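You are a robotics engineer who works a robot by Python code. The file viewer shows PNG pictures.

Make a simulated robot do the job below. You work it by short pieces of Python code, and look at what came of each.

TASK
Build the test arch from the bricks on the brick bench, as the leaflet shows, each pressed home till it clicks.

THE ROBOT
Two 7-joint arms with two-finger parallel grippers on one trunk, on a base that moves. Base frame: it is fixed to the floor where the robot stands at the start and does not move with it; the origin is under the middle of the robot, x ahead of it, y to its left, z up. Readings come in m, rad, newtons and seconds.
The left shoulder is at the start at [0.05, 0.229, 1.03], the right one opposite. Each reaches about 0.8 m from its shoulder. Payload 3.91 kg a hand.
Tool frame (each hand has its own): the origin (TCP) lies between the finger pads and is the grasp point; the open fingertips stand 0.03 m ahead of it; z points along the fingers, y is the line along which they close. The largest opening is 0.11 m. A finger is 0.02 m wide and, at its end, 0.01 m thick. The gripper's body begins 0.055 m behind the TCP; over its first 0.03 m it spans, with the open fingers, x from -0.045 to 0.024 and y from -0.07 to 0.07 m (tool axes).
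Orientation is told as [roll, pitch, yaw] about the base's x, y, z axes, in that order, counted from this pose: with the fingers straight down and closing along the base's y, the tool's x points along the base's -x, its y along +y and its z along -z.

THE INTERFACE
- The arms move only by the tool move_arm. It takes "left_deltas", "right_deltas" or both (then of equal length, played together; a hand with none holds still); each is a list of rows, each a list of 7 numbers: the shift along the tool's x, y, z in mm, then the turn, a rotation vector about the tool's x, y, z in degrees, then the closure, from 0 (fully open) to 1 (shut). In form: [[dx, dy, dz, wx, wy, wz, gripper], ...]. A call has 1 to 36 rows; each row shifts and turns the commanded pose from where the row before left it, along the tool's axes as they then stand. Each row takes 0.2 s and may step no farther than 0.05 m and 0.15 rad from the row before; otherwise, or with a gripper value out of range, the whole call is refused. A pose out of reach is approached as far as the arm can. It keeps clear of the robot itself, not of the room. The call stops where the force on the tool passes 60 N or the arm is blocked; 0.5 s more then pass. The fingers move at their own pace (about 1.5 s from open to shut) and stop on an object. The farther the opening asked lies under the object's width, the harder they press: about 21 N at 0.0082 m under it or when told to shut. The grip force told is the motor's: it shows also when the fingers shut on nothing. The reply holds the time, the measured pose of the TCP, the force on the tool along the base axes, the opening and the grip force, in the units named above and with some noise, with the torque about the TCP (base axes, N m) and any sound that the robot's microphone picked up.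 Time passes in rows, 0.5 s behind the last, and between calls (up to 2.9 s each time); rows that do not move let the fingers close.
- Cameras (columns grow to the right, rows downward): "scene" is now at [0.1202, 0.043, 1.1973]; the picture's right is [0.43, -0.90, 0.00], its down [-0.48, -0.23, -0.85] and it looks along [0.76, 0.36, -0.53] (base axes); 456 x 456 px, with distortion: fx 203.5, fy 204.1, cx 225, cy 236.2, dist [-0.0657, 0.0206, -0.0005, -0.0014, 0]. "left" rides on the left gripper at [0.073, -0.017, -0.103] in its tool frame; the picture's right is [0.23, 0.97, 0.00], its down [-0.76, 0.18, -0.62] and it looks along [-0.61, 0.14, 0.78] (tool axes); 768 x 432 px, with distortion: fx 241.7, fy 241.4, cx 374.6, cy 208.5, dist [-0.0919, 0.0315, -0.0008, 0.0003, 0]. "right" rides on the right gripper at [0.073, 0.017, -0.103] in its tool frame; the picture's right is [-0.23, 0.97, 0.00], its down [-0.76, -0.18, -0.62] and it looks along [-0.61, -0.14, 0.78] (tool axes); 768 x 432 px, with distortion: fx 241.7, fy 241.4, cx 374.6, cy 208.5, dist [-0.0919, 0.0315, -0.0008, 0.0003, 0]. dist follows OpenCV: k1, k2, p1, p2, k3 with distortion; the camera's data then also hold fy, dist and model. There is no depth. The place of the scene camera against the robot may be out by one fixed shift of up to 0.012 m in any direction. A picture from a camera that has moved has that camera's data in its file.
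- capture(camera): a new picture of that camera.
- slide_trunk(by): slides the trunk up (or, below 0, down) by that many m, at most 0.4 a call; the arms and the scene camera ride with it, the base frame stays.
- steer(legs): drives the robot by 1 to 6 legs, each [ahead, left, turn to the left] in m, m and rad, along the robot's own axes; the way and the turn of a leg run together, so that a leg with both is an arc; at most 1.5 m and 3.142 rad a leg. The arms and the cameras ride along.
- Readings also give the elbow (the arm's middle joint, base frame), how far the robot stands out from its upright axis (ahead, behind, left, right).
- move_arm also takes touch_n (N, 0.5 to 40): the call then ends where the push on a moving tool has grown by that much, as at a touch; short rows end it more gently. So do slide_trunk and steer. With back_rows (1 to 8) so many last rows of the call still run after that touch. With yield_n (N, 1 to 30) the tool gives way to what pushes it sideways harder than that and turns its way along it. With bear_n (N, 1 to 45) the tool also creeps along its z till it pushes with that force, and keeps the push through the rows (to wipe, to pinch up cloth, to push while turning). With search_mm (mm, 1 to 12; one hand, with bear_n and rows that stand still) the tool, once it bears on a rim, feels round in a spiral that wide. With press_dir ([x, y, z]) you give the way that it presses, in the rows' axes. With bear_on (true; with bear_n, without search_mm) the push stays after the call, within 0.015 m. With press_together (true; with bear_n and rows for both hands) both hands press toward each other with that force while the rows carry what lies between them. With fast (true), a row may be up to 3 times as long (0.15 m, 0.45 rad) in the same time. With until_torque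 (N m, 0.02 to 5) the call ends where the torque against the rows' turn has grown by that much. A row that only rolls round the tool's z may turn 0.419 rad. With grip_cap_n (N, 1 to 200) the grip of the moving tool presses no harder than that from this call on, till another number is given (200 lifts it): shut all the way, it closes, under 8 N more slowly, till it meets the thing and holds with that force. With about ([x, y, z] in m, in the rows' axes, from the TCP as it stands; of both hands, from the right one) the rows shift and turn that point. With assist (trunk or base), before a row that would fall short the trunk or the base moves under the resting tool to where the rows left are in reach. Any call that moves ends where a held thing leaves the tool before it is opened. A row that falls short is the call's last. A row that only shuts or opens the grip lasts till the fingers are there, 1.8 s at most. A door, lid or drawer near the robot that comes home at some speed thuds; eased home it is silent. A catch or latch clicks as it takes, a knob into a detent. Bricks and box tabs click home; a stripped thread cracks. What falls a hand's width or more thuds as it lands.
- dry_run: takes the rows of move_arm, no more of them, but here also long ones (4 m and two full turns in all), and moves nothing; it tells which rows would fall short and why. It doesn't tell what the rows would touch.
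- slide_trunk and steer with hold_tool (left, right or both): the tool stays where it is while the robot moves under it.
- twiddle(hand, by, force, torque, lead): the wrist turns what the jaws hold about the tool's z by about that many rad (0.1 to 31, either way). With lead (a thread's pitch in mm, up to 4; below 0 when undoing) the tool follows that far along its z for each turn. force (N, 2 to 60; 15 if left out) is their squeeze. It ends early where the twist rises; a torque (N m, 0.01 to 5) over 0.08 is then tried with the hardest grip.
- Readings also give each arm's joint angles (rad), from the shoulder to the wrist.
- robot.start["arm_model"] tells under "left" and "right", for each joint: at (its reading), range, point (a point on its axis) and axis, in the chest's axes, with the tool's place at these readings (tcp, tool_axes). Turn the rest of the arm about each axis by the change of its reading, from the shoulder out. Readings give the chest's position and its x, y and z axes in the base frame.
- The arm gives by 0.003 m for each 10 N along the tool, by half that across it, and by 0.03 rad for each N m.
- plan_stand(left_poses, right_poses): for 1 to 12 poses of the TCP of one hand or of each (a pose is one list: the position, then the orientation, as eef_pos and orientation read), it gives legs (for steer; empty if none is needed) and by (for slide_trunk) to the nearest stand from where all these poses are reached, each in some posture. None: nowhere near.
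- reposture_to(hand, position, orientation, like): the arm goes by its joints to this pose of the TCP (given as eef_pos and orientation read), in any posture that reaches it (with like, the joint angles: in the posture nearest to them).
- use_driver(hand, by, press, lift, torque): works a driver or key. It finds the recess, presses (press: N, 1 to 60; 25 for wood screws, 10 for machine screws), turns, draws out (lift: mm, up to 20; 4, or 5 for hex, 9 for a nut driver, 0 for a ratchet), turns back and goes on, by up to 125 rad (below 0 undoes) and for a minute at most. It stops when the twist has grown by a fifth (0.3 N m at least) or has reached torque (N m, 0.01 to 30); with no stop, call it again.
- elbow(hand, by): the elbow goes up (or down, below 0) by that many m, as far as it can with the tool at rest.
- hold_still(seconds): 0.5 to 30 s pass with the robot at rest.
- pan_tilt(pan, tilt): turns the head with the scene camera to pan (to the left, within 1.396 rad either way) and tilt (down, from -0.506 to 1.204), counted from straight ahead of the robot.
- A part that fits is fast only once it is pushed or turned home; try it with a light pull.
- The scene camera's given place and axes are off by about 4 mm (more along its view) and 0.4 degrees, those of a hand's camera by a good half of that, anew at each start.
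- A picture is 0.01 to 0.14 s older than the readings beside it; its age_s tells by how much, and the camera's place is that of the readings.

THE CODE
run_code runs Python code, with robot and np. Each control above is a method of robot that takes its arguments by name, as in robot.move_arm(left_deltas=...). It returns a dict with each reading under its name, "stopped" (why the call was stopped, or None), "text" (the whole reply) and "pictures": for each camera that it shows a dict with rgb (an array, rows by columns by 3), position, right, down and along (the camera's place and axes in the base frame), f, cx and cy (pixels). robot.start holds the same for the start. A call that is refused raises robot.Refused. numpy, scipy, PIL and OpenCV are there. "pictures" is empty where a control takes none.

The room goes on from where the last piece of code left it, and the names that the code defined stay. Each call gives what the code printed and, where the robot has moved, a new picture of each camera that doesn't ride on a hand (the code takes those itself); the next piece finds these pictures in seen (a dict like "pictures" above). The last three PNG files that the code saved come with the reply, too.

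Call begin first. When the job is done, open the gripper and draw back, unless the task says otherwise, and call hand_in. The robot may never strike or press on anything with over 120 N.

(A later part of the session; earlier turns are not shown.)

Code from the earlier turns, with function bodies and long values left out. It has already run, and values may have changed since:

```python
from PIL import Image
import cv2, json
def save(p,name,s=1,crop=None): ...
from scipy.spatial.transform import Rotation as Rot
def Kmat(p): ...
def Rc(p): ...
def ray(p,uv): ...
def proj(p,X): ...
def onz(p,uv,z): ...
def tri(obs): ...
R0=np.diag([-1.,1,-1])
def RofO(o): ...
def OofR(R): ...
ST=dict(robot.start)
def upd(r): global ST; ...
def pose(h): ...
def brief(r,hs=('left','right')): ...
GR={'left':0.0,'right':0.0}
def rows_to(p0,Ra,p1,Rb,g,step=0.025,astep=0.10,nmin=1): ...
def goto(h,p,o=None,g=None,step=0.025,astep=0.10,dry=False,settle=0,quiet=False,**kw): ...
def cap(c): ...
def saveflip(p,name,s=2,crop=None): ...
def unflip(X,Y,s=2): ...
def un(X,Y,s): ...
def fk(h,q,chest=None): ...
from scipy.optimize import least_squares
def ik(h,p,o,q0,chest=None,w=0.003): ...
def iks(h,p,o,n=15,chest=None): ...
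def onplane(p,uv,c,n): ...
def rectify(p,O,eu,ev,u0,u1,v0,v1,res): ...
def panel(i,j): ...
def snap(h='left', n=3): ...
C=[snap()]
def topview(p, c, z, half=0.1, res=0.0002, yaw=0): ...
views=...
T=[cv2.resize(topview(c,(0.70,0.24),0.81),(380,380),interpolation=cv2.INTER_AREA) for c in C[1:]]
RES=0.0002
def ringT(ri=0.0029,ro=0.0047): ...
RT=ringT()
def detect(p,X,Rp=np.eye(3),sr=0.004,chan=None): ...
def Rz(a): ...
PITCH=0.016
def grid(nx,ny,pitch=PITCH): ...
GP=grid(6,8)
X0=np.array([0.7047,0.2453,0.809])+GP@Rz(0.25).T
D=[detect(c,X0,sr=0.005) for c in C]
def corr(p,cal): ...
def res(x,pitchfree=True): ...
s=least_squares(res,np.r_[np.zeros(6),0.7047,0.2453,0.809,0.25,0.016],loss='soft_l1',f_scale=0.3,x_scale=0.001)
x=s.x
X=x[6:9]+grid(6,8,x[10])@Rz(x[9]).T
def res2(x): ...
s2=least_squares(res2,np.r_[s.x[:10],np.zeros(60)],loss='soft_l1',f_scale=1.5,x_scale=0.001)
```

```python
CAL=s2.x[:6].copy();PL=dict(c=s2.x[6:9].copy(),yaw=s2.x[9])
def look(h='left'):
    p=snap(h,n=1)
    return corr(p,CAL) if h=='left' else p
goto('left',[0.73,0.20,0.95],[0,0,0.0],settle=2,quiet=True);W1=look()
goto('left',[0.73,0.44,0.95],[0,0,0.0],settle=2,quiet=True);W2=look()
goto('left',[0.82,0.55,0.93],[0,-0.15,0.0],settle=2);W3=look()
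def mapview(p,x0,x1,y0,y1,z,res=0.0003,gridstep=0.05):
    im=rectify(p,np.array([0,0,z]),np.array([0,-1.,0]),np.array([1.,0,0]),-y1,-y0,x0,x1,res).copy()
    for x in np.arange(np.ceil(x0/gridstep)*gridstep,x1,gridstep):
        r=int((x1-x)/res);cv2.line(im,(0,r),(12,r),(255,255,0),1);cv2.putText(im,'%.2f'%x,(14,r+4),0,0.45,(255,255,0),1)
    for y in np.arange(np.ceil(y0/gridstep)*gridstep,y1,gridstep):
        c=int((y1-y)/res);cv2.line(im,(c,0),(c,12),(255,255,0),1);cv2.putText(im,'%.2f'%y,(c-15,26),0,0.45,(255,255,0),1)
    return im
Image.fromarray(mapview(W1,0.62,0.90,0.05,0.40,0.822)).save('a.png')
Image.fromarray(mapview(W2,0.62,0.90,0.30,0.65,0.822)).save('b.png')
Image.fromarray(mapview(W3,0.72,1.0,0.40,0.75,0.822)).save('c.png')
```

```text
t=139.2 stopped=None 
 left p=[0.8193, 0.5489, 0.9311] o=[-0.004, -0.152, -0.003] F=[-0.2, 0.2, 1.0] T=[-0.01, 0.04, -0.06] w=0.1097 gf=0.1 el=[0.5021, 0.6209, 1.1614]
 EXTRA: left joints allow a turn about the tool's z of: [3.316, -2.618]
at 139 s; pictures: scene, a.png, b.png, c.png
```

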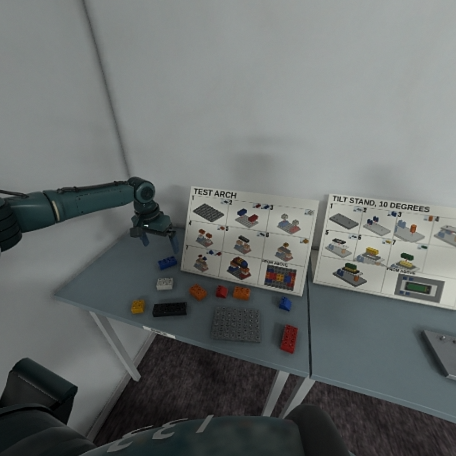

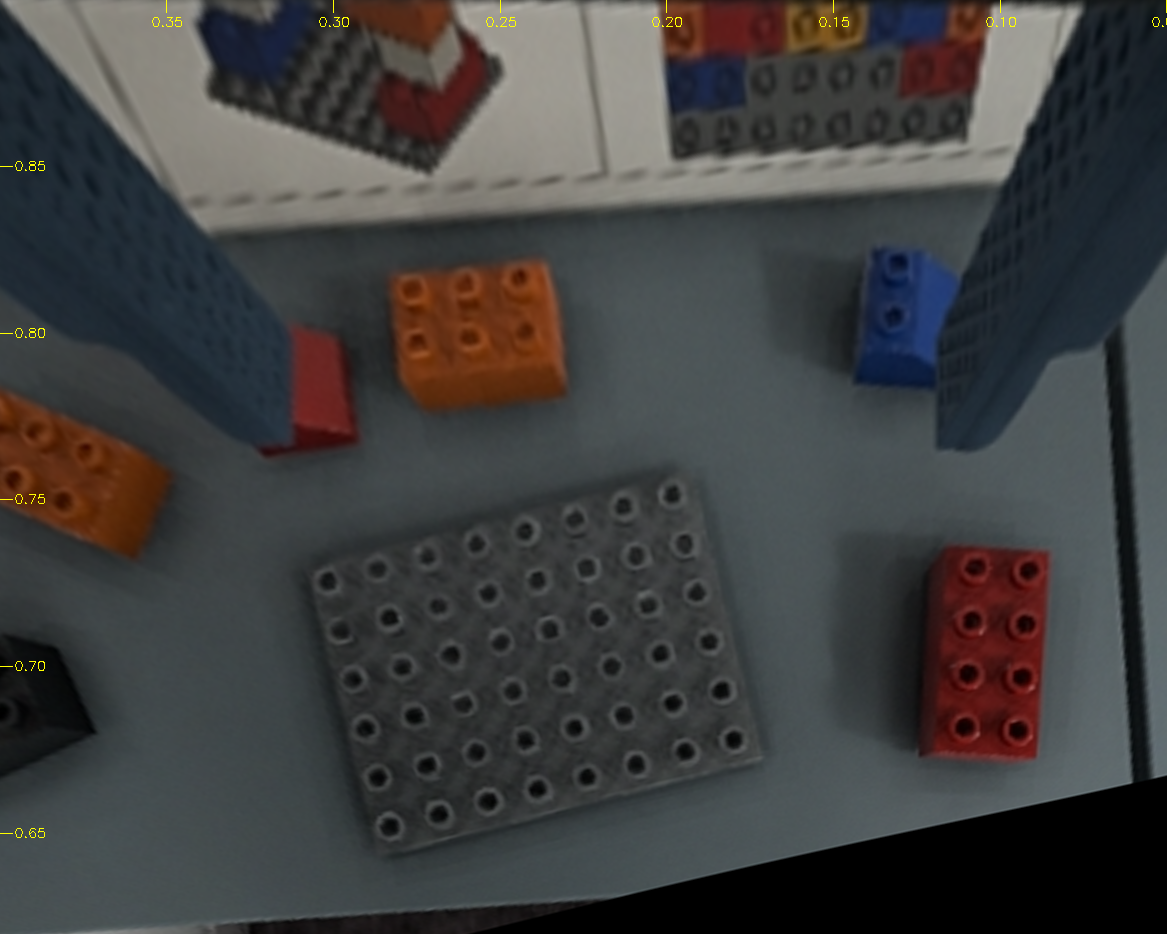

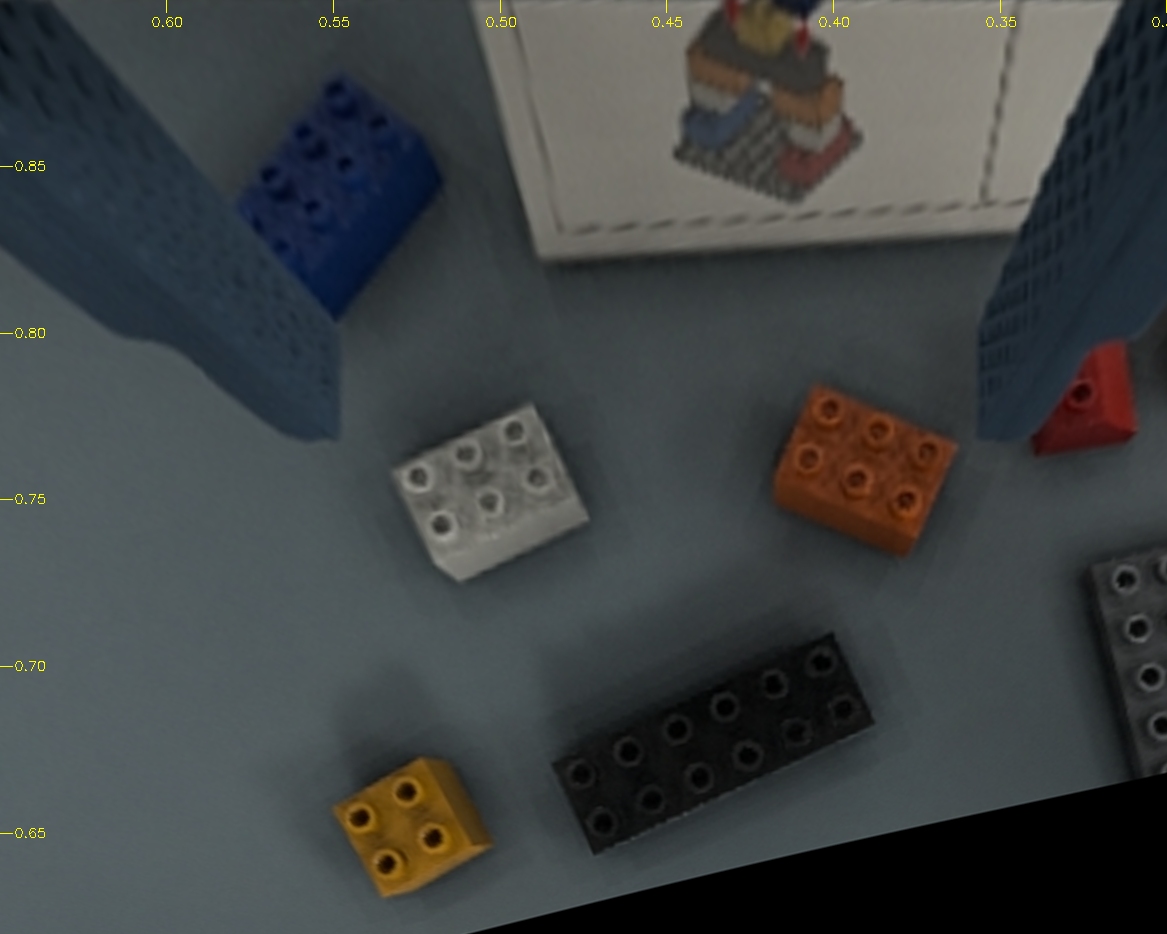

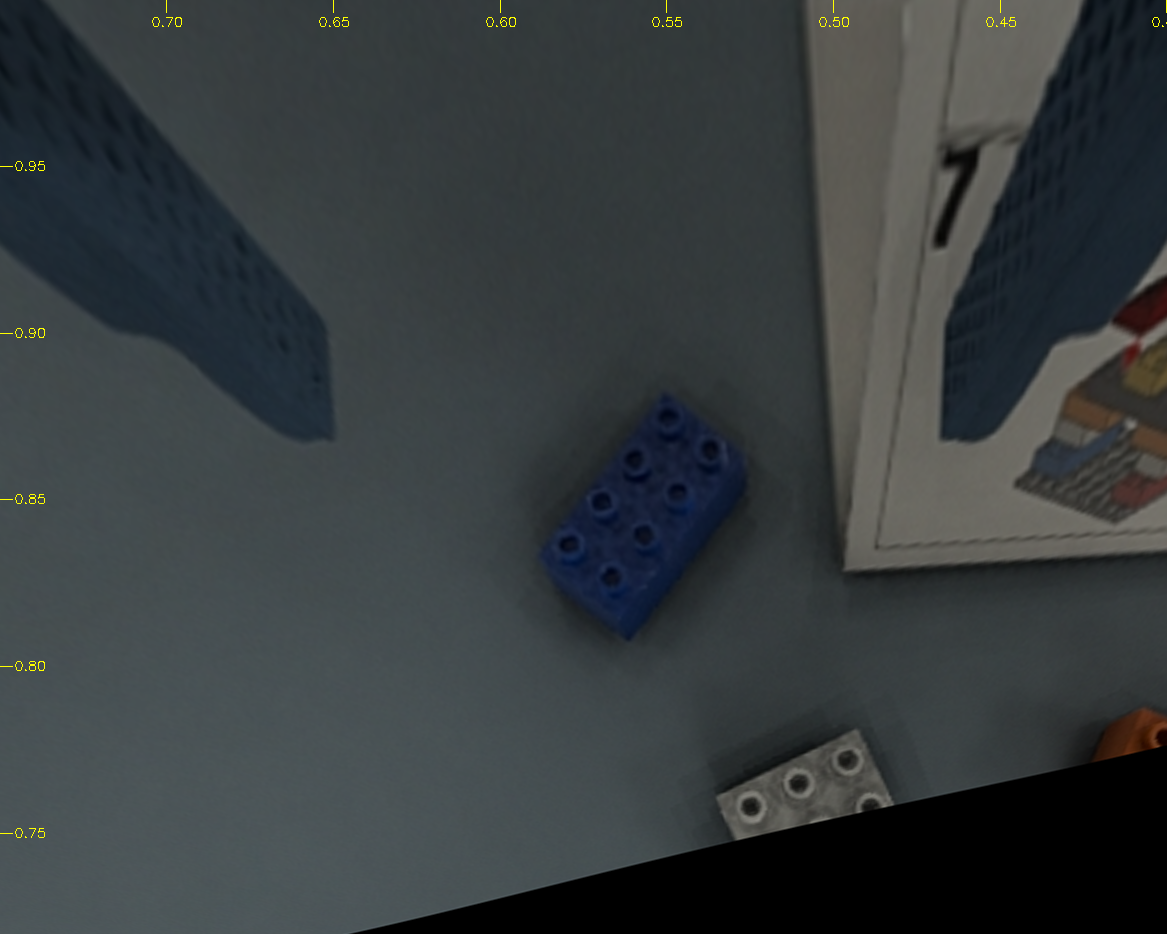

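```python
BH=0.0192;SH=0.0045
RTC=Rot.from_rotvec(np.mean([Rot.from_matrix(RofO(c['o']).T@Rc(c)).as_rotvec() for c in C],0)).as_matrix()
PTC=np.array([0.073,-0.0172,-0.103])
RTC2=RTC@Rot.from_rotvec(CAL[3:]).as_matrix();PTC2=PTC+RTC@CAL[:3]
print(PTC2)
def tool_of(p):
    R=Rc(p)@RTC2.T; return p['position']-R@PTC2,R
def hitbox(o,X,c,R,half):
    # is the segment o->X blocked by a box
    a=(o-c)@R;B=(X-c)@R;d=B-a
    with np.errstate(divide='ignore',invalid='ignore'):
        t1=(-half-a)/d;t2=(half-a)/d
    tn=np.minimum(t1,t2).max(1);tf=np.maximum(t1,t2).min(1)
    return (tn<tf)&(tn<1)&(tf>0)
def finger_boxes(p,w=None,m=0.003):
    t,R=tool_of(p);w=ST['left_gripper_width'] if w is None else w
    bx=[]
    for s in(1,-1):
        bx.append((t+R@np.array([0,s*(w/2+0.005),-0.0125]),R,np.array([0.01+m,0.005+m,0.0425+m])))
        bx.append((t+R@np.array([0,s*(w/2+0.008),-0.025]),R,np.array([0.01+m,0.008+m,0.033+m])))
    bx.append((t+R@np.array([-0.01,0,-0.07]),R,np.array([0.036,0.072,0.016])))
    return bx
def visible(p,X,boxes):
    ok=np.ones(len(X),bool)
    for b in boxes: ok&=~hitbox(p['position'],X,*b)
    return ok
def fitb(p,M,c,yaw,sz=0.001,st=0.0005,boxes=(),sr=0.004,thr=0.5,tilt=(0,0),verbose=True):
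    # M: stud-top centres in the brick's frame, c: guess of its origin
    x=np.r_[c,yaw,tilt].astype(float);z0=c[2]
    def Rof(x): return Rot.from_rotvec([x[4],x[5],0]).as_matrix()@Rz(x[3])
    for it in range(2):
        X=x[:3]+M@Rof(x).T
        d=detect(p,X,Rof(x),sr=sr if it==0 else 0.0015)
        ok=(d[:,2]>thr)&visible(p,X,boxes)
        if ok.sum()<2: print('fit failed',d[:,2]);return None
        def f(x): return np.r_[((proj(p,x[:3]+M[ok]@Rof(x).T)-d[ok,:2])/0.2).ravel(),(x[2]-z0)/sz,(x[4:]-tilt)/st]
        s=least_squares(f,x,loss='soft_l1',f_scale=1.5,x_scale=[1e-3]*3+[1e-2]*3);x=s.x
    rms=np.sqrt(np.mean(s.fun[:-3]**2))*0.2
    if verbose: print('  c=%s yaw=%.4f tilt=%s n=%d/%d rms=%.2f'%(x[:3],x[3],x[4:],ok.sum(),len(M),rms))
    return dict(c=x[:3],yaw=x[3],tilt=x[4:],R=Rof(x),n=ok.sum(),rms=rms,uv=d[ok,:2],M=M)
G24,G23,G22,G26=grid(4,2),grid(3,2),grid(2,2),grid(6,2)
ZS=0.8225
BR={}
for n,p,M,c,y in [('red',W1,G24,(0.705,0.101),-0.07),('blue',W3,G24,(0.8506,0.558),-0.67),('orA',W1,G23,(0.8067,0.260),1.68),('orB',W2,G23,(0.7635,0.39),1.166),('black',W2,G26,(0.677,0.4364),-1.13),('yellow',W2,G22,(0.6516,0.531),0.53),('w23',W2,G23,(0.7565,0.5065),-1.13)]:
    print(n);BR[n]=fitb(p,M,np.r_[c,ZS],y,sz=0.003)
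goto('left',[0.74,0.40,0.96],[0,0,0],quiet=True)
b=BR['red']
goto('left',[b['c'][0],b['c'][1],0.88],[0,0,b['yaw']],g=0.5,settle=3)
p=look();saveflip(p,'a.png',2)
b=fitb(p,G24,b['c'],b['yaw'],sz=0.003,boxes=finger_boxes(p));print(tool_of(p)[0],OofR(tool_of(p)[1]))
```

```text
[ 0.0741 -0.0191 -0.1037]
red
  c=[0.7053 0.1012 0.8228] yaw=-0.0668 tilt=[-0.  0.] n=8/8 rms=0.06
blue
  c=[0.8497 0.5579 0.8245] yaw=-0.6576 tilt=[-0. -0.] n=8/8 rms=0.08
orA
  c=[0.8061 0.2591 0.8234] yaw=1.6712 tilt=[-0.  0.] n=5/6 rms=0.17
orB
  c=[0.7637 0.3897 0.822 ] yaw=1.1620 tilt=[-0.  0.] n=6/6 rms=0.09
black
  c=[0.6774 0.4364 0.821 ] yaw=-1.1341 tilt=[0. 0.] n=12/12 rms=0.12
yellow
  c=[0.6517 0.5306 0.8231] yaw=0.5160 tilt=[ 0. -0.] n=4/4 rms=0.05
w23
  c=[0.7568 0.507  0.8218] yaw=-1.1172 tilt=[-0.  0.] n=6/6 rms=0.13
t=144.2 stopped=None 
 left p=[0.7076, 0.1013, 0.8809] o=[-0.004, 0.002, -0.066] F=[0.1, 0.1, -0.5] T=[0.01, 0.02, 0.0] w=0.0547 gf=0.2 el=[0.6391, 0.3847, 1.1347]
 EXTRA: left joints allow a turn about the tool's z of: [4.189, -1.571]
  c=[0.7068 0.0995 0.8226] yaw=-0.0650 tilt=[0. 0.] n=8/8 rms=0.11
[0.7086 0.1012 0.8803] [-0.0068  0.0007 -0.0666]
at 144 s; pictures: scene, a.png
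```

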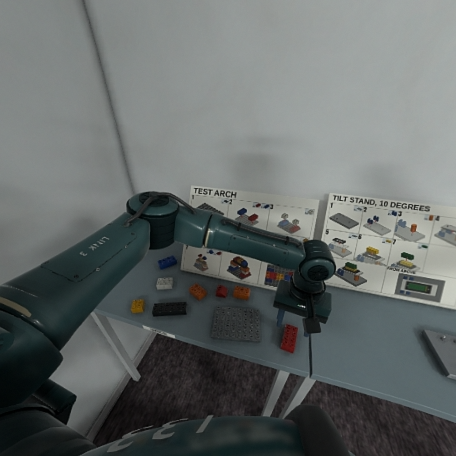

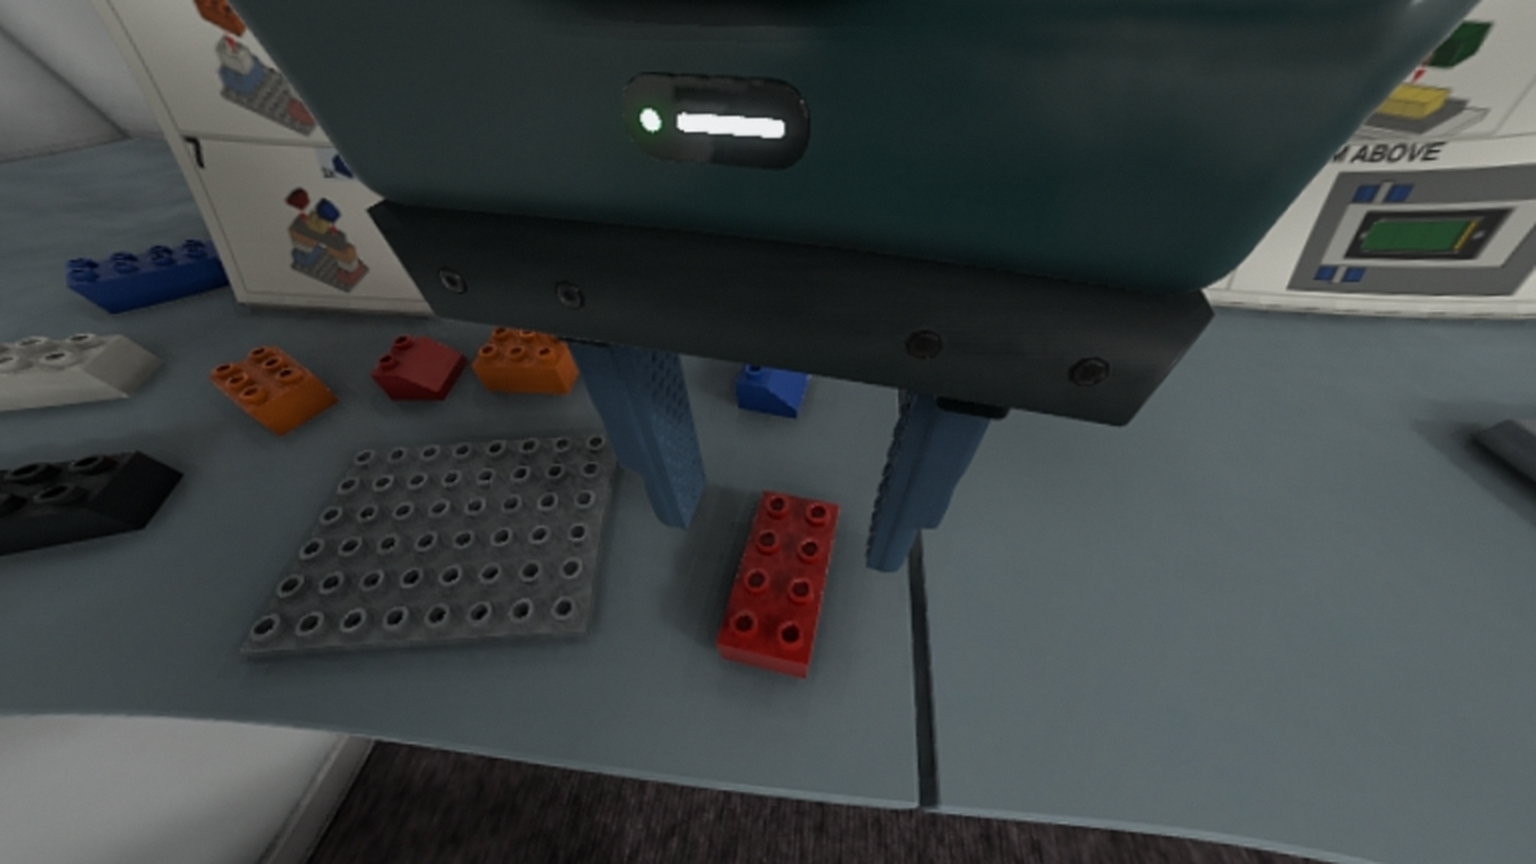

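```python
BR['red']=b
goto('left',[b['c'][0],b['c'][1],0.842],[0,0,b['yaw']],settle=1)
r=goto('left',[b['c'][0],b['c'][1],0.822],[0,0,b['yaw']],step=0.001,touch_n=3)
r=upd(robot.hold_still(seconds=0.6));brief(r,('left',))
p=look();saveflip(p,'a.png',2)
bb=fitb(p,G24,b['c'],b['yaw'],sz=0.003,boxes=finger_boxes(p,m=0.001));print(tool_of(p)[0],OofR(tool_of(p)[1]))
```

```text
t=145.6 stopped=None 
 left p=[0.7072, 0.1002, 0.8425] o=[-0.004, 0.002, -0.066] F=[0.4, 0.8, -0.1] T=[-0.03, -0.01, -0.01] w=0.0547 gf=0.1 el=[0.636, 0.3826, 1.1149]
 EXTRA: left joints allow a turn about the tool's z of: [4.189, -1.571]
t=149.2 stopped=stopped in row 16 (left hand): the force on the tool changed by as much as was asked; the commanded pose now lies on the row's line, as far along as the tool got 
 left p=[0.7061, 0.0999, 0.8304] o=[0.0, 0.0, -0.067] F=[-0.6, -0.2, 1.1] T=[-0.01, 0.05, -0.01] w=0.0547 gf=0.1 el=[0.6388, 0.3799, 1.1063]
 EXTRA: left joints allow a turn about the tool's z of: [4.189, -2.094] | stopped in row 16 (left hand): the force on the tool changed by as much as was asked; the commanded pose now lies on the row's line, as far along as the tool got
t=149.8 stopped=None 
 left p=[0.7062, 0.0999, 0.8304] o=[0.002, 0.0, -0.067] F=[0.5, 0.3, 0.0] T=[0.03, -0.01, 0.02] w=0.0547 gf=0.0 el=[0.6388, 0.3799, 1.1063]
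  c=[0.7071 0.1005 0.8225] yaw=-0.0643 tilt=[ 0. -0.] n=8/8 rms=0.19
[0.7077 0.1011 0.8294] [ 0.0016 -0.0002 -0.0679]
at 150 s; pictures: scene, a.png
```

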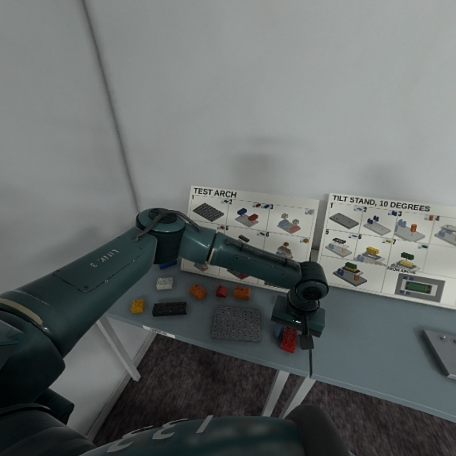

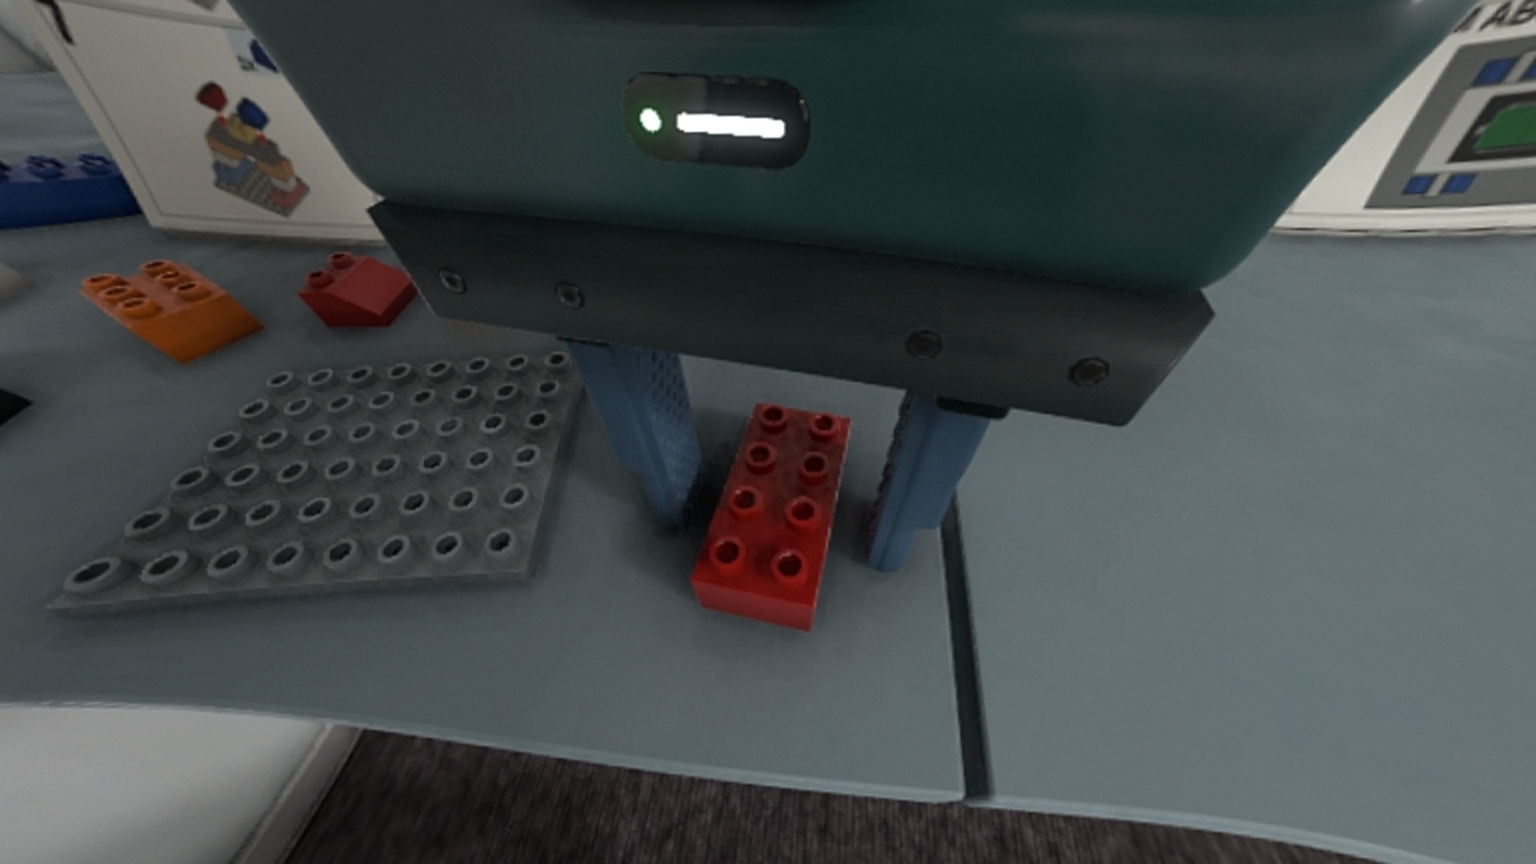

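```python
def rel(d,yaw=0.0,g=None,h='left',rv=None,n=None,settle=2,quiet=True,**kw):
    # shift d (base axes) and turn (about base z, or rotvec rv in base axes), from the commanded pose
    p0,Ra=pose(h)
    Rb=(Rz(yaw) if rv is None else Rot.from_rotvec(rv).as_matrix())@Ra
    if g is None:g=GR[h]
    GR[h]=g
    rows=rows_to(p0,Ra,p0+np.array(d,float),Rb,g,0.012,0.06,nmin=n or 1)+[[0,0,0,0,0,0,float(g)]]*settle
    r=upd(robot.move_arm(**{h+'_deltas':rows},**kw))
    if not quiet or r['stopped'] or 'reach' in r['text'] or 'sound' in r['text'] or 'click' in r['text']: brief(r,(h,))
    return r
def grip(g,h='left',n=3,**kw):
    GR[h]=g
    r=upd(robot.move_arm(**{h+'_deltas':[[0,0,0,0,0,0,float(g)]]*n},**kw));brief(r,(h,));return r
rel([0,0,0.0065],quiet=False)
grip(1.0)
rel([0,0,0.04],quiet=False)
p=look();saveflip(p,'a.png',2)
t,R=tool_of(p)
hb=fitb(p,G24,t+R@np.array([0,0,0.0135]),OofR(R)[2],sz=0.003,st=0.02)
print('in hand',R.T@(hb['c']-t),hb['yaw']-OofR(R)[2])
```

```text
t=150.5 stopped=None 
 left p=[0.7064, 0.1012, 0.8371] o=[0.0, -0.002, -0.067] F=[0.5, -1.0, 0.2] T=[0.02, -0.03, 0.03] w=0.0547 gf=0.0 el=[0.6382, 0.3838, 1.111]
 EXTRA: left joints allow a turn about the tool's z of: [4.189, -2.094]
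t=151.7 stopped=None 
 left p=[0.7065, 0.1014, 0.8371] o=[0.002, -0.002, -0.067] F=[-0.2, 0.3, 0.4] T=[0.02, -0.01, 0.0] w=0.0305 gf=20.9 el=[0.6382, 0.3838, 1.111]
 EXTRA: left joints allow a turn about the tool's z of: [4.189, -2.094]
t=153.0 stopped=None 
 left p=[0.7064, 0.0991, 0.8768] o=[0.002, 0.0, -0.067] F=[0.0, 0.3, -0.2] T=[-0.03, -0.01, 0.01] w=0.0305 gf=20.9 el=[0.6377, 0.3855, 1.129]
 EXTRA: left joints allow a turn about the tool's z of: [4.189, -1.571]
  c=[0.7068 0.1006 0.8624] yaw=-0.0661 tilt=[-0.0103 -0.0225] n=8/8 rms=0.23
in hand [-0.0003 -0.0003  0.0146] -0.0006959261303737113
at 153 s; pictures: scene, a.png
```

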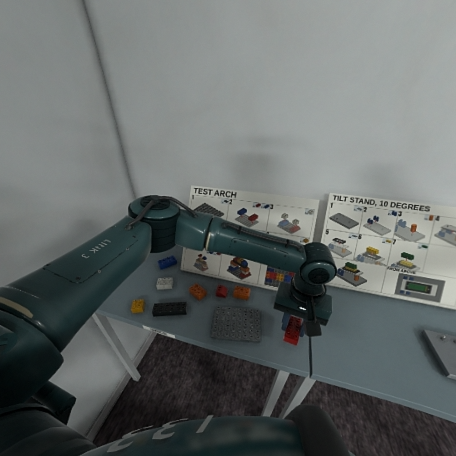

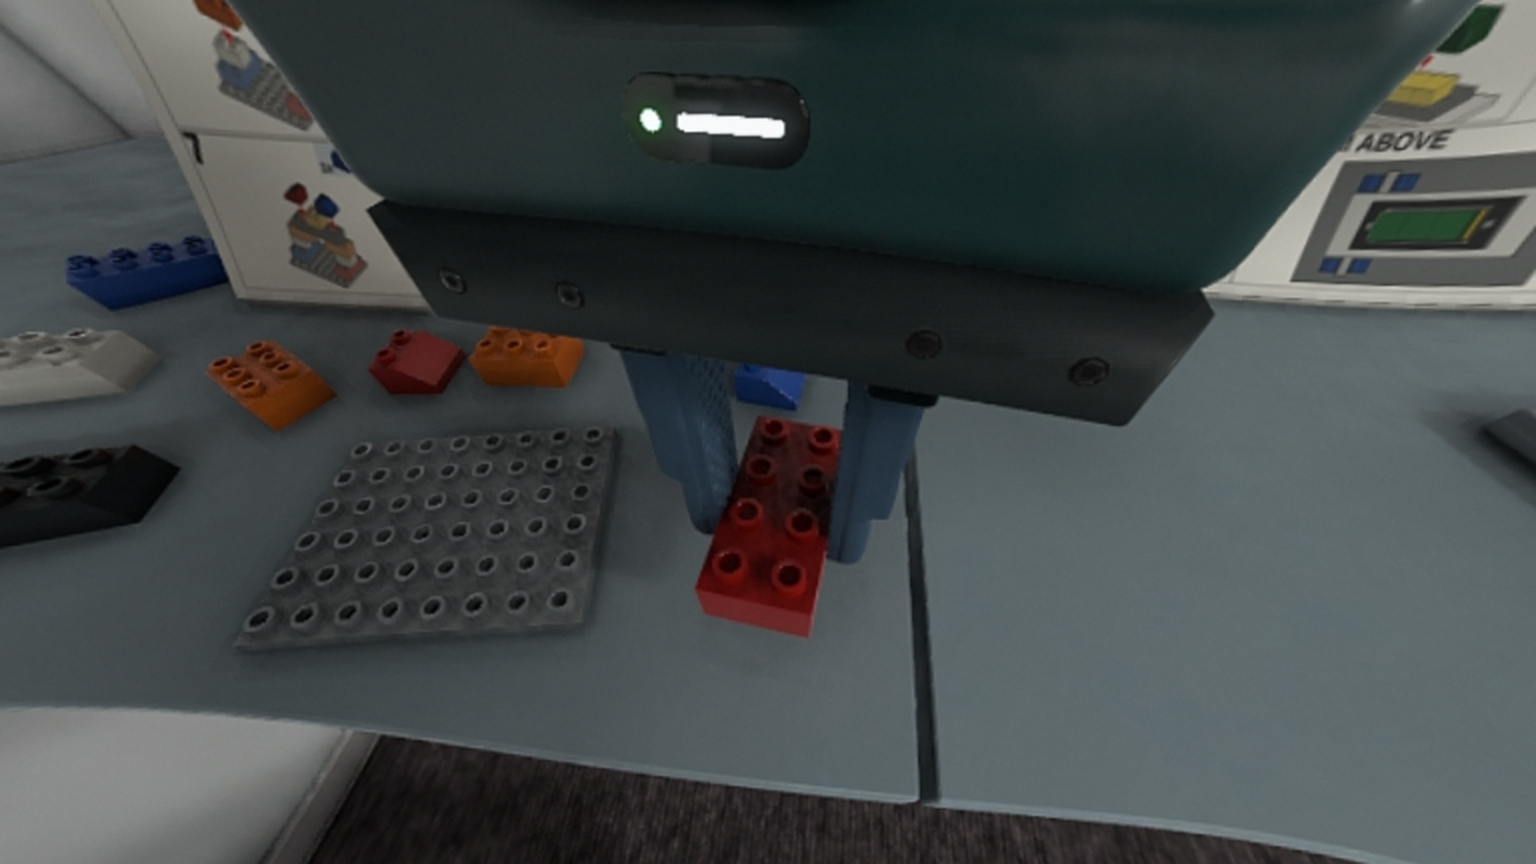

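```python
PLACED=[]   # (name, centre in plate frame xy, layer, half sizes in plate frame, stud list)
def plate_model():
    # stud tops in the plate frame (origin: plate's stud-top plane centre) that are not covered
    S=[(GP,0)]+[(s+np.array([c[0],c[1],l*BH]),l) for n,c,l,hs,s in PLACED]
    out=[]
    for X,l in S:
        ok=np.ones(len(X),bool)
        for n,c,l2,hs,s in PLACED:
            if l2==l+1: ok&=~((abs(X[:,0]-c[0])<hs[0])&(abs(X[:,1]-c[1])<hs[1]))
        out.append(X[ok])
    return np.vstack(out)
def placed_boxes(pl,m=0.003):
    return [(pl['c']+pl['R']@np.array([c[0],c[1],l*BH-SH-BH/2-0.001]),pl['R'],np.array([hs[0]+m,hs[1]+m,BH/2])) for n,c,l,hs,s in PLACED]
PL['R']=Rz(PL['yaw'])
def fit_plate(p,extra=(),verbose=True,sr=0.004):
    global PL
    M=plate_model()
    f=fitb(p,M,PL['c'],PL['yaw'],sz=0.002,st=0.003,boxes=finger_boxes(p)+placed_boxes(PL)+list(extra),verbose=verbose,sr=sr)
    return f
HELD={}
def held_fit(p,verbose=True,sz=0.0004,st=0.003):
    t,R=tool_of(p);o=OofR(R)
    Rb=R@HELD['Rrel'];yaw=np.arctan2(Rb[1,0],Rb[0,0])
    tilt=Rot.from_matrix(Rb@Rz(-yaw)).as_rotvec()[:2]
    hb=fitb(p,HELD['M'],t+R@HELD['off'],yaw,sz=sz,st=st,tilt=tilt,verbose=verbose,sr=0.003)
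    hb['off']=R.T@(hb['c']-t)
    return hb
def measure(show=None):
    p=look();hb=held_fit(p)
    hs=HELD['hs']
    box=(hb['c']+hb['R']@np.array([0,0,-SH-BH/2+0.001]),hb['R'],np.array([hs[0]+0.003,hs[1]+0.003,BH/2+0.003]))
    pl=fit_plate(p,[box])
    tgt=np.array([HELD['tc'][0],HELD['tc'][1],HELD['layer']*BH])
    bot=hb['c']+hb['R']@np.array([0,0,-SH-BH]) ; tb=pl['c']+pl['R']@(tgt+[0,0,-SH-BH])
    e=pl['R'].T@(bot-tb)
    rv=Rot.from_matrix(hb['R']@(pl['R']@Rz(HELD['tyaw'])).T).as_rotvec()
    print(' err(plate frame) mm',np.round(e*1000,2),'rot mrad',np.round(rv*1000,1),'inhand',np.round(hb['off']*1000,2))
    if show:
        im=cv2.resize(p['rgb'],None,fx=4,fy=4,interpolation=cv2.INTER_CUBIC)
        for uv in hb['uv']: cv2.circle(im,tuple(np.round(uv*4+1.5).astype(int)),3,(0,255,255),-1)
        for uv in pl['uv']: cv2.circle(im,tuple(np.round(uv*4+1.5).astype(int)),3,(0,255,0),-1)
        Image.fromarray(im[0:1150,700:2300][::-1,::-1]).save(show)
    return dict(e=e,rv=rv,eb=pl['R']@e,p=p,pl=pl,hb=hb)
def target_tcp(gap):
    # TCP pose that puts the held brick gap above its seat
    Rb=Rz(PL['yaw']+HELD['tyaw']);R=Rb@HELD['Rrel'].T
    c=PL['c']+Rz(PL['yaw'])@np.array([HELD['tc'][0],HELD['tc'][1],HELD['layer']*BH+gap])
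    return c-R@HELD['off'],R
HELD=dict(name='red',M=G24,hs=(0.032,0.016),Rrel=R0.copy(),off=np.array([-0.0003,-0.0003,0.0142]),tc=(0,-0.048),layer=1,tyaw=0.0)
pt,Rt=target_tcp(0.03);goto('left',pt,Rt,quiet=True)
pt,Rt=target_tcp(0.010);goto('left',pt,Rt,settle=3,step=0.01)
m=measure('a.png')
```

```text
t=155.5 stopped=None 
 left p=[0.7161, 0.1959, 0.8526] o=[-0.002, -0.003, 0.247] F=[-0.3, 0.2, -0.4] T=[-0.01, -0.02, 0.03] w=0.0305 gf=21.5 el=[0.6203, 0.467, 1.1242]
 EXTRA: left joints allow a turn about the tool's z of: [4.538, -1.396]
  c=[0.7157 0.196  0.8381] yaw=0.2500 tilt=[-0.0036 -0.0092] n=8/8 rms=0.25
  c=[0.7046 0.2425 0.8097] yaw=0.2468 tilt=[-0.0001  0.0003] n=27/48 rms=0.11
 err(plate frame) mm [-0.46 -0.01  9.17] rot mrad [-3.5 -9.5  3.2] inhand [ 0.37 -0.44 13.68]
at 156 s; pictures: scene, a.png
```

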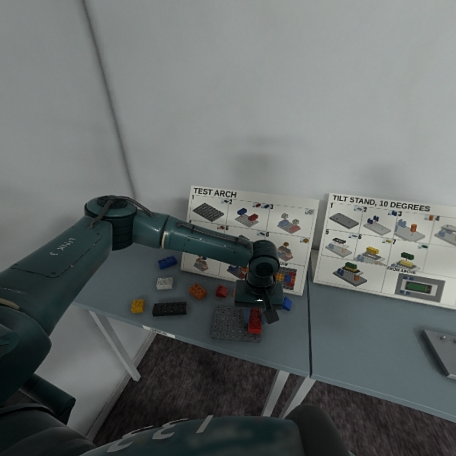

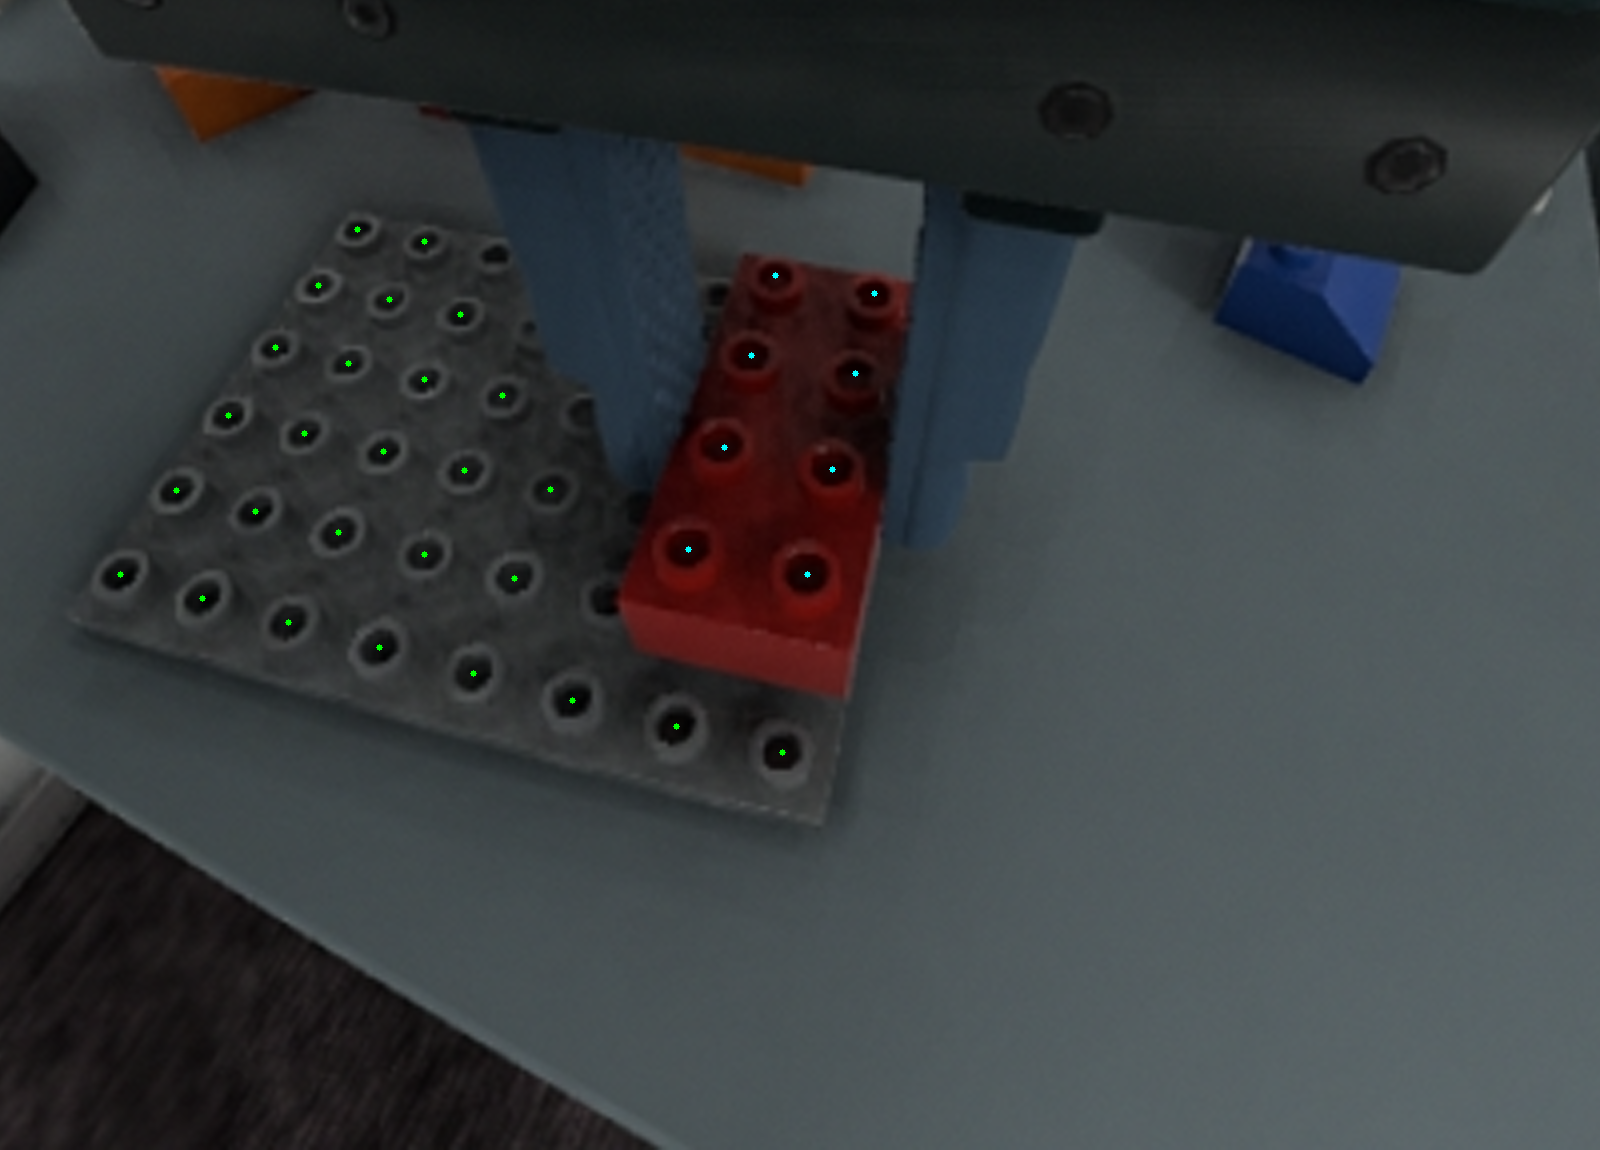

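```python
rel([-m['eb'][0],-m['eb'][1],-0.003],yaw=-m['rv'][2]);m=measure()
r=upd(robot.move_arm(left_deltas=[[0,0,0.7,0,0,0,1.0]]*14,touch_n=3));brief(r,('left',))
m=measure('a.png')
```

```text
c=[0.7157 0.196  0.8342] yaw=0.2506 tilt=[-0.004  -0.0102] n=8/8 rms=0.24
  c=[0.7048 0.2428 0.8088] yaw=0.2468 tilt=[ 0.0007 -0.0004] n=27/48 rms=0.10
 err(plate frame) mm [-0.62 -0.13  6.27] rot mrad [-4.7 -9.8  3.8] inhand [ 0.38 -0.43 13.65]
t=158.3 stopped=stopped in row 8 (left hand): the force on the tool changed by as much as was asked; the commanded pose now lies on the row's line, as far along as the tool got 
 left p=[0.7157, 0.196, 0.846] o=[-0.004, -0.003, 0.247] F=[-0.4, 0.2, -0.3] T=[-0.03, 0.02, 0.01] w=0.0305 gf=21.3 el=[0.6196, 0.4718, 1.1234]
 EXTRA: left joints allow a turn about the tool's z of: [4.538, -1.396] | stopped in row 8 (left hand): the force on the tool changed by as much as was asked; the commanded pose now lies on the row's line, as far along as the tool got
  c=[0.7157 0.1957 0.8318] yaw=0.2492 tilt=[-0.0041 -0.0108] n=8/8 rms=0.24
  c=[0.7042 0.2422 0.8092] yaw=0.2443 tilt=[-0.0009  0.0008] n=27/48 rms=0.09
 err(plate frame) mm [ 0.17 -0.05  3.4 ] rot mrad [ -3.2 -11.6   4.9] inhand [ 0.43 -0.44 13.6 ]
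at 158 s; pictures: scene, a.png
```

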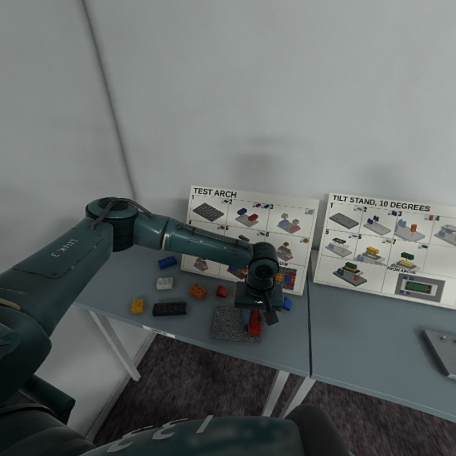

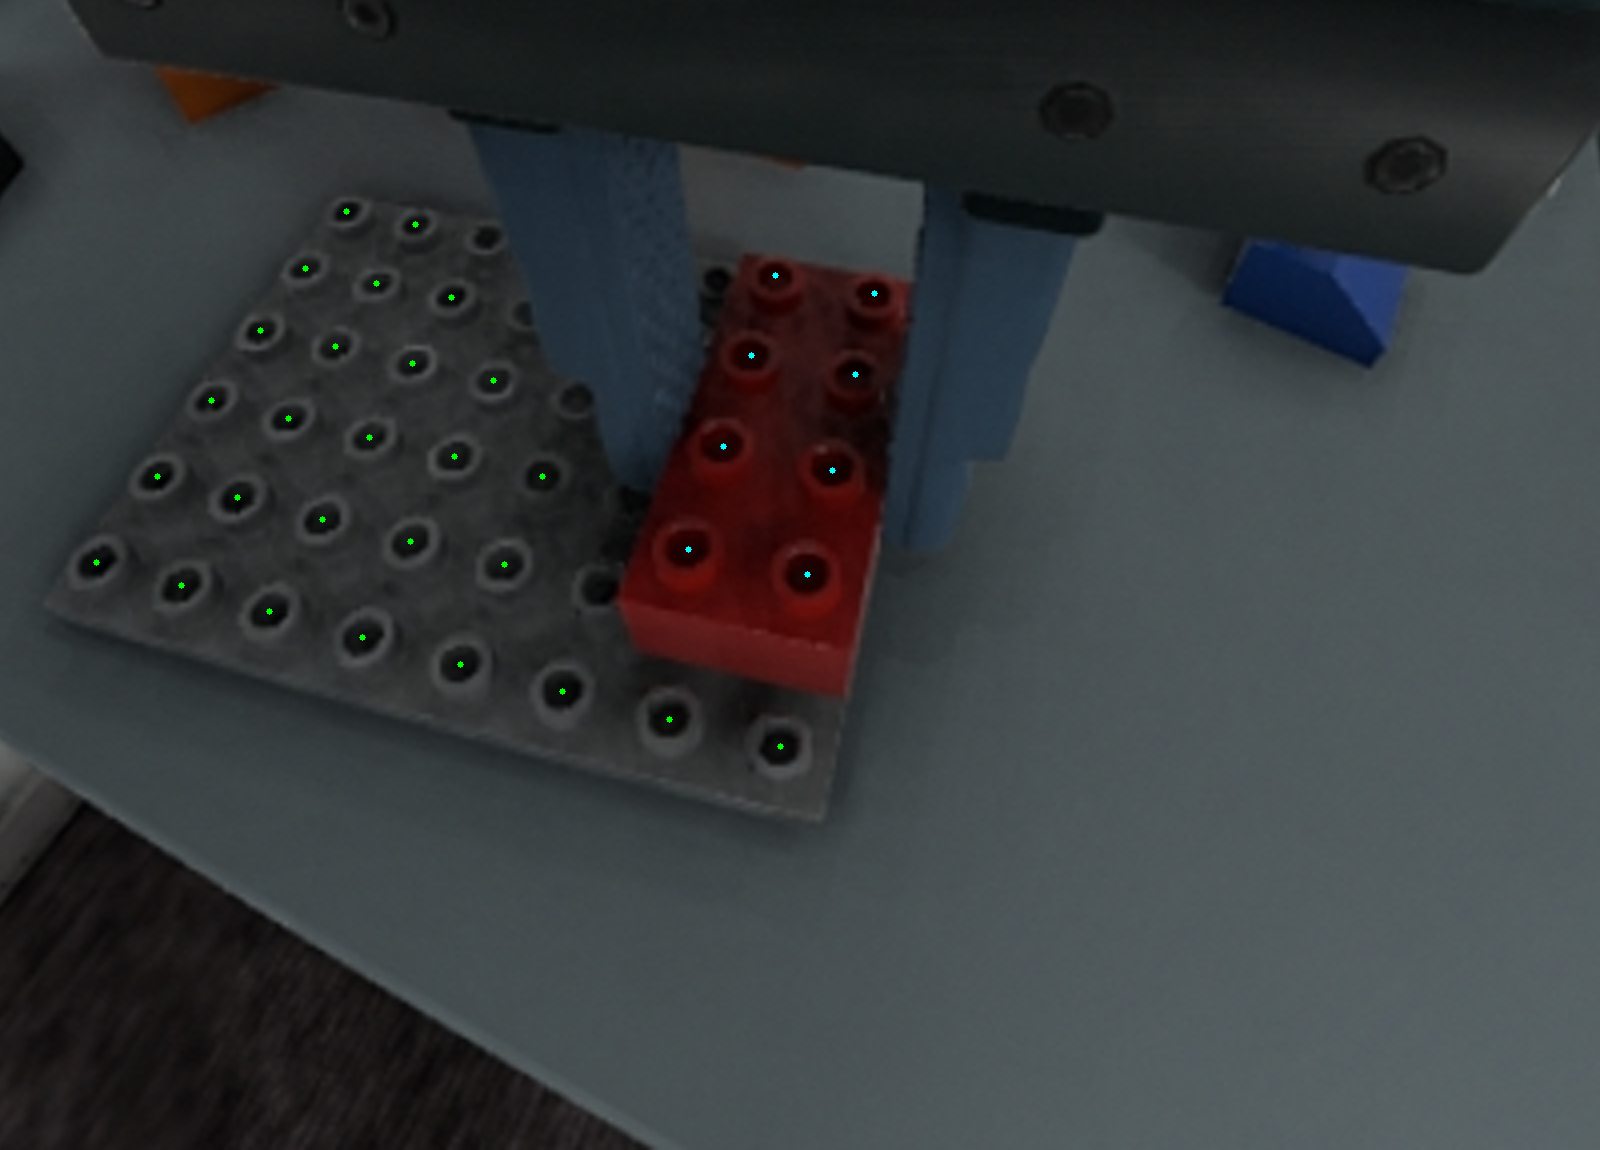

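```python
r=upd(robot.move_arm(left_deltas=[[0,0,0,0,0,0,1.0]]*8,bear_n=20));print(r['text'])
m=measure('a.png')
```

```text
clock: 160.1
left_eef_pos: [0.7178, 0.1967, 0.8435]
left_orientation: [-0.002, -0.005, 0.247]
left_contact_force: [-4.0, 3.5, 21.6]
left_mean force: [-2.73, 2.51, 15.31]
left_torque: [0.12, 0.14, 0.02]
left_gripper_width: 0.0305
left_gripper_force: 20.8
left_joint angles: [1.489, 0.417, -1.838, 1.682, 1.454, -1.278, 1.539]
left_elbow: [0.6157, 0.4695, 1.1197]
right_eef_pos: [0.5997, -0.1384, 1.1499]
right_orientation: [-0.003, 0.0, -0.007]
right_contact_force: [0.4, -0.1, 0.1]
right_mean force: [0.12, -0.07, -0.14]
right_torque: [-0.01, 0.02, 0.01]
right_gripper_width: 0.1101
right_gripper_force: 0.0
right_joint angles: [2.337, 1.147, -1.751, 2.114, -1.025, 1.852, -2.119]
right_elbow: [0.4382, -0.3737, 1.2477]
left joints allow a turn about the tool's z of: [4.538, -1.396]
trunk travel left (down, up): [-0.369, 0.134]
robot x, y, heading: [0.2808, 0.1307, 0.003]
stands out: [0.485, 0.295, 0.401, 0.568]
chest position: [0.2776, 0.1311, 1.1489]
chest axes: [[1.0, 0.0001, 0.0019], [-0.0001, 1.0, -0.0001], [-0.0019, 0.0001, 1.0]]
head pan, tilt: [0.353, 0.602]
heard: click
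  c=[0.7167 0.1962 0.8283] yaw=0.2490 tilt=[-0.0013 -0.0095] n=8/8 rms=0.23
  c=[0.7049 0.2427 0.8095] yaw=0.2443 tilt=[0.0021 0.0016] n=27/48 rms=0.10
 err(plate frame) mm [ 0.48 -0.06 -0.21] rot mrad [ -3.4 -11.1   4.7] inhand [ 0.25 -0.41 13.71]
at 160 s; pictures: scene, a.png
```

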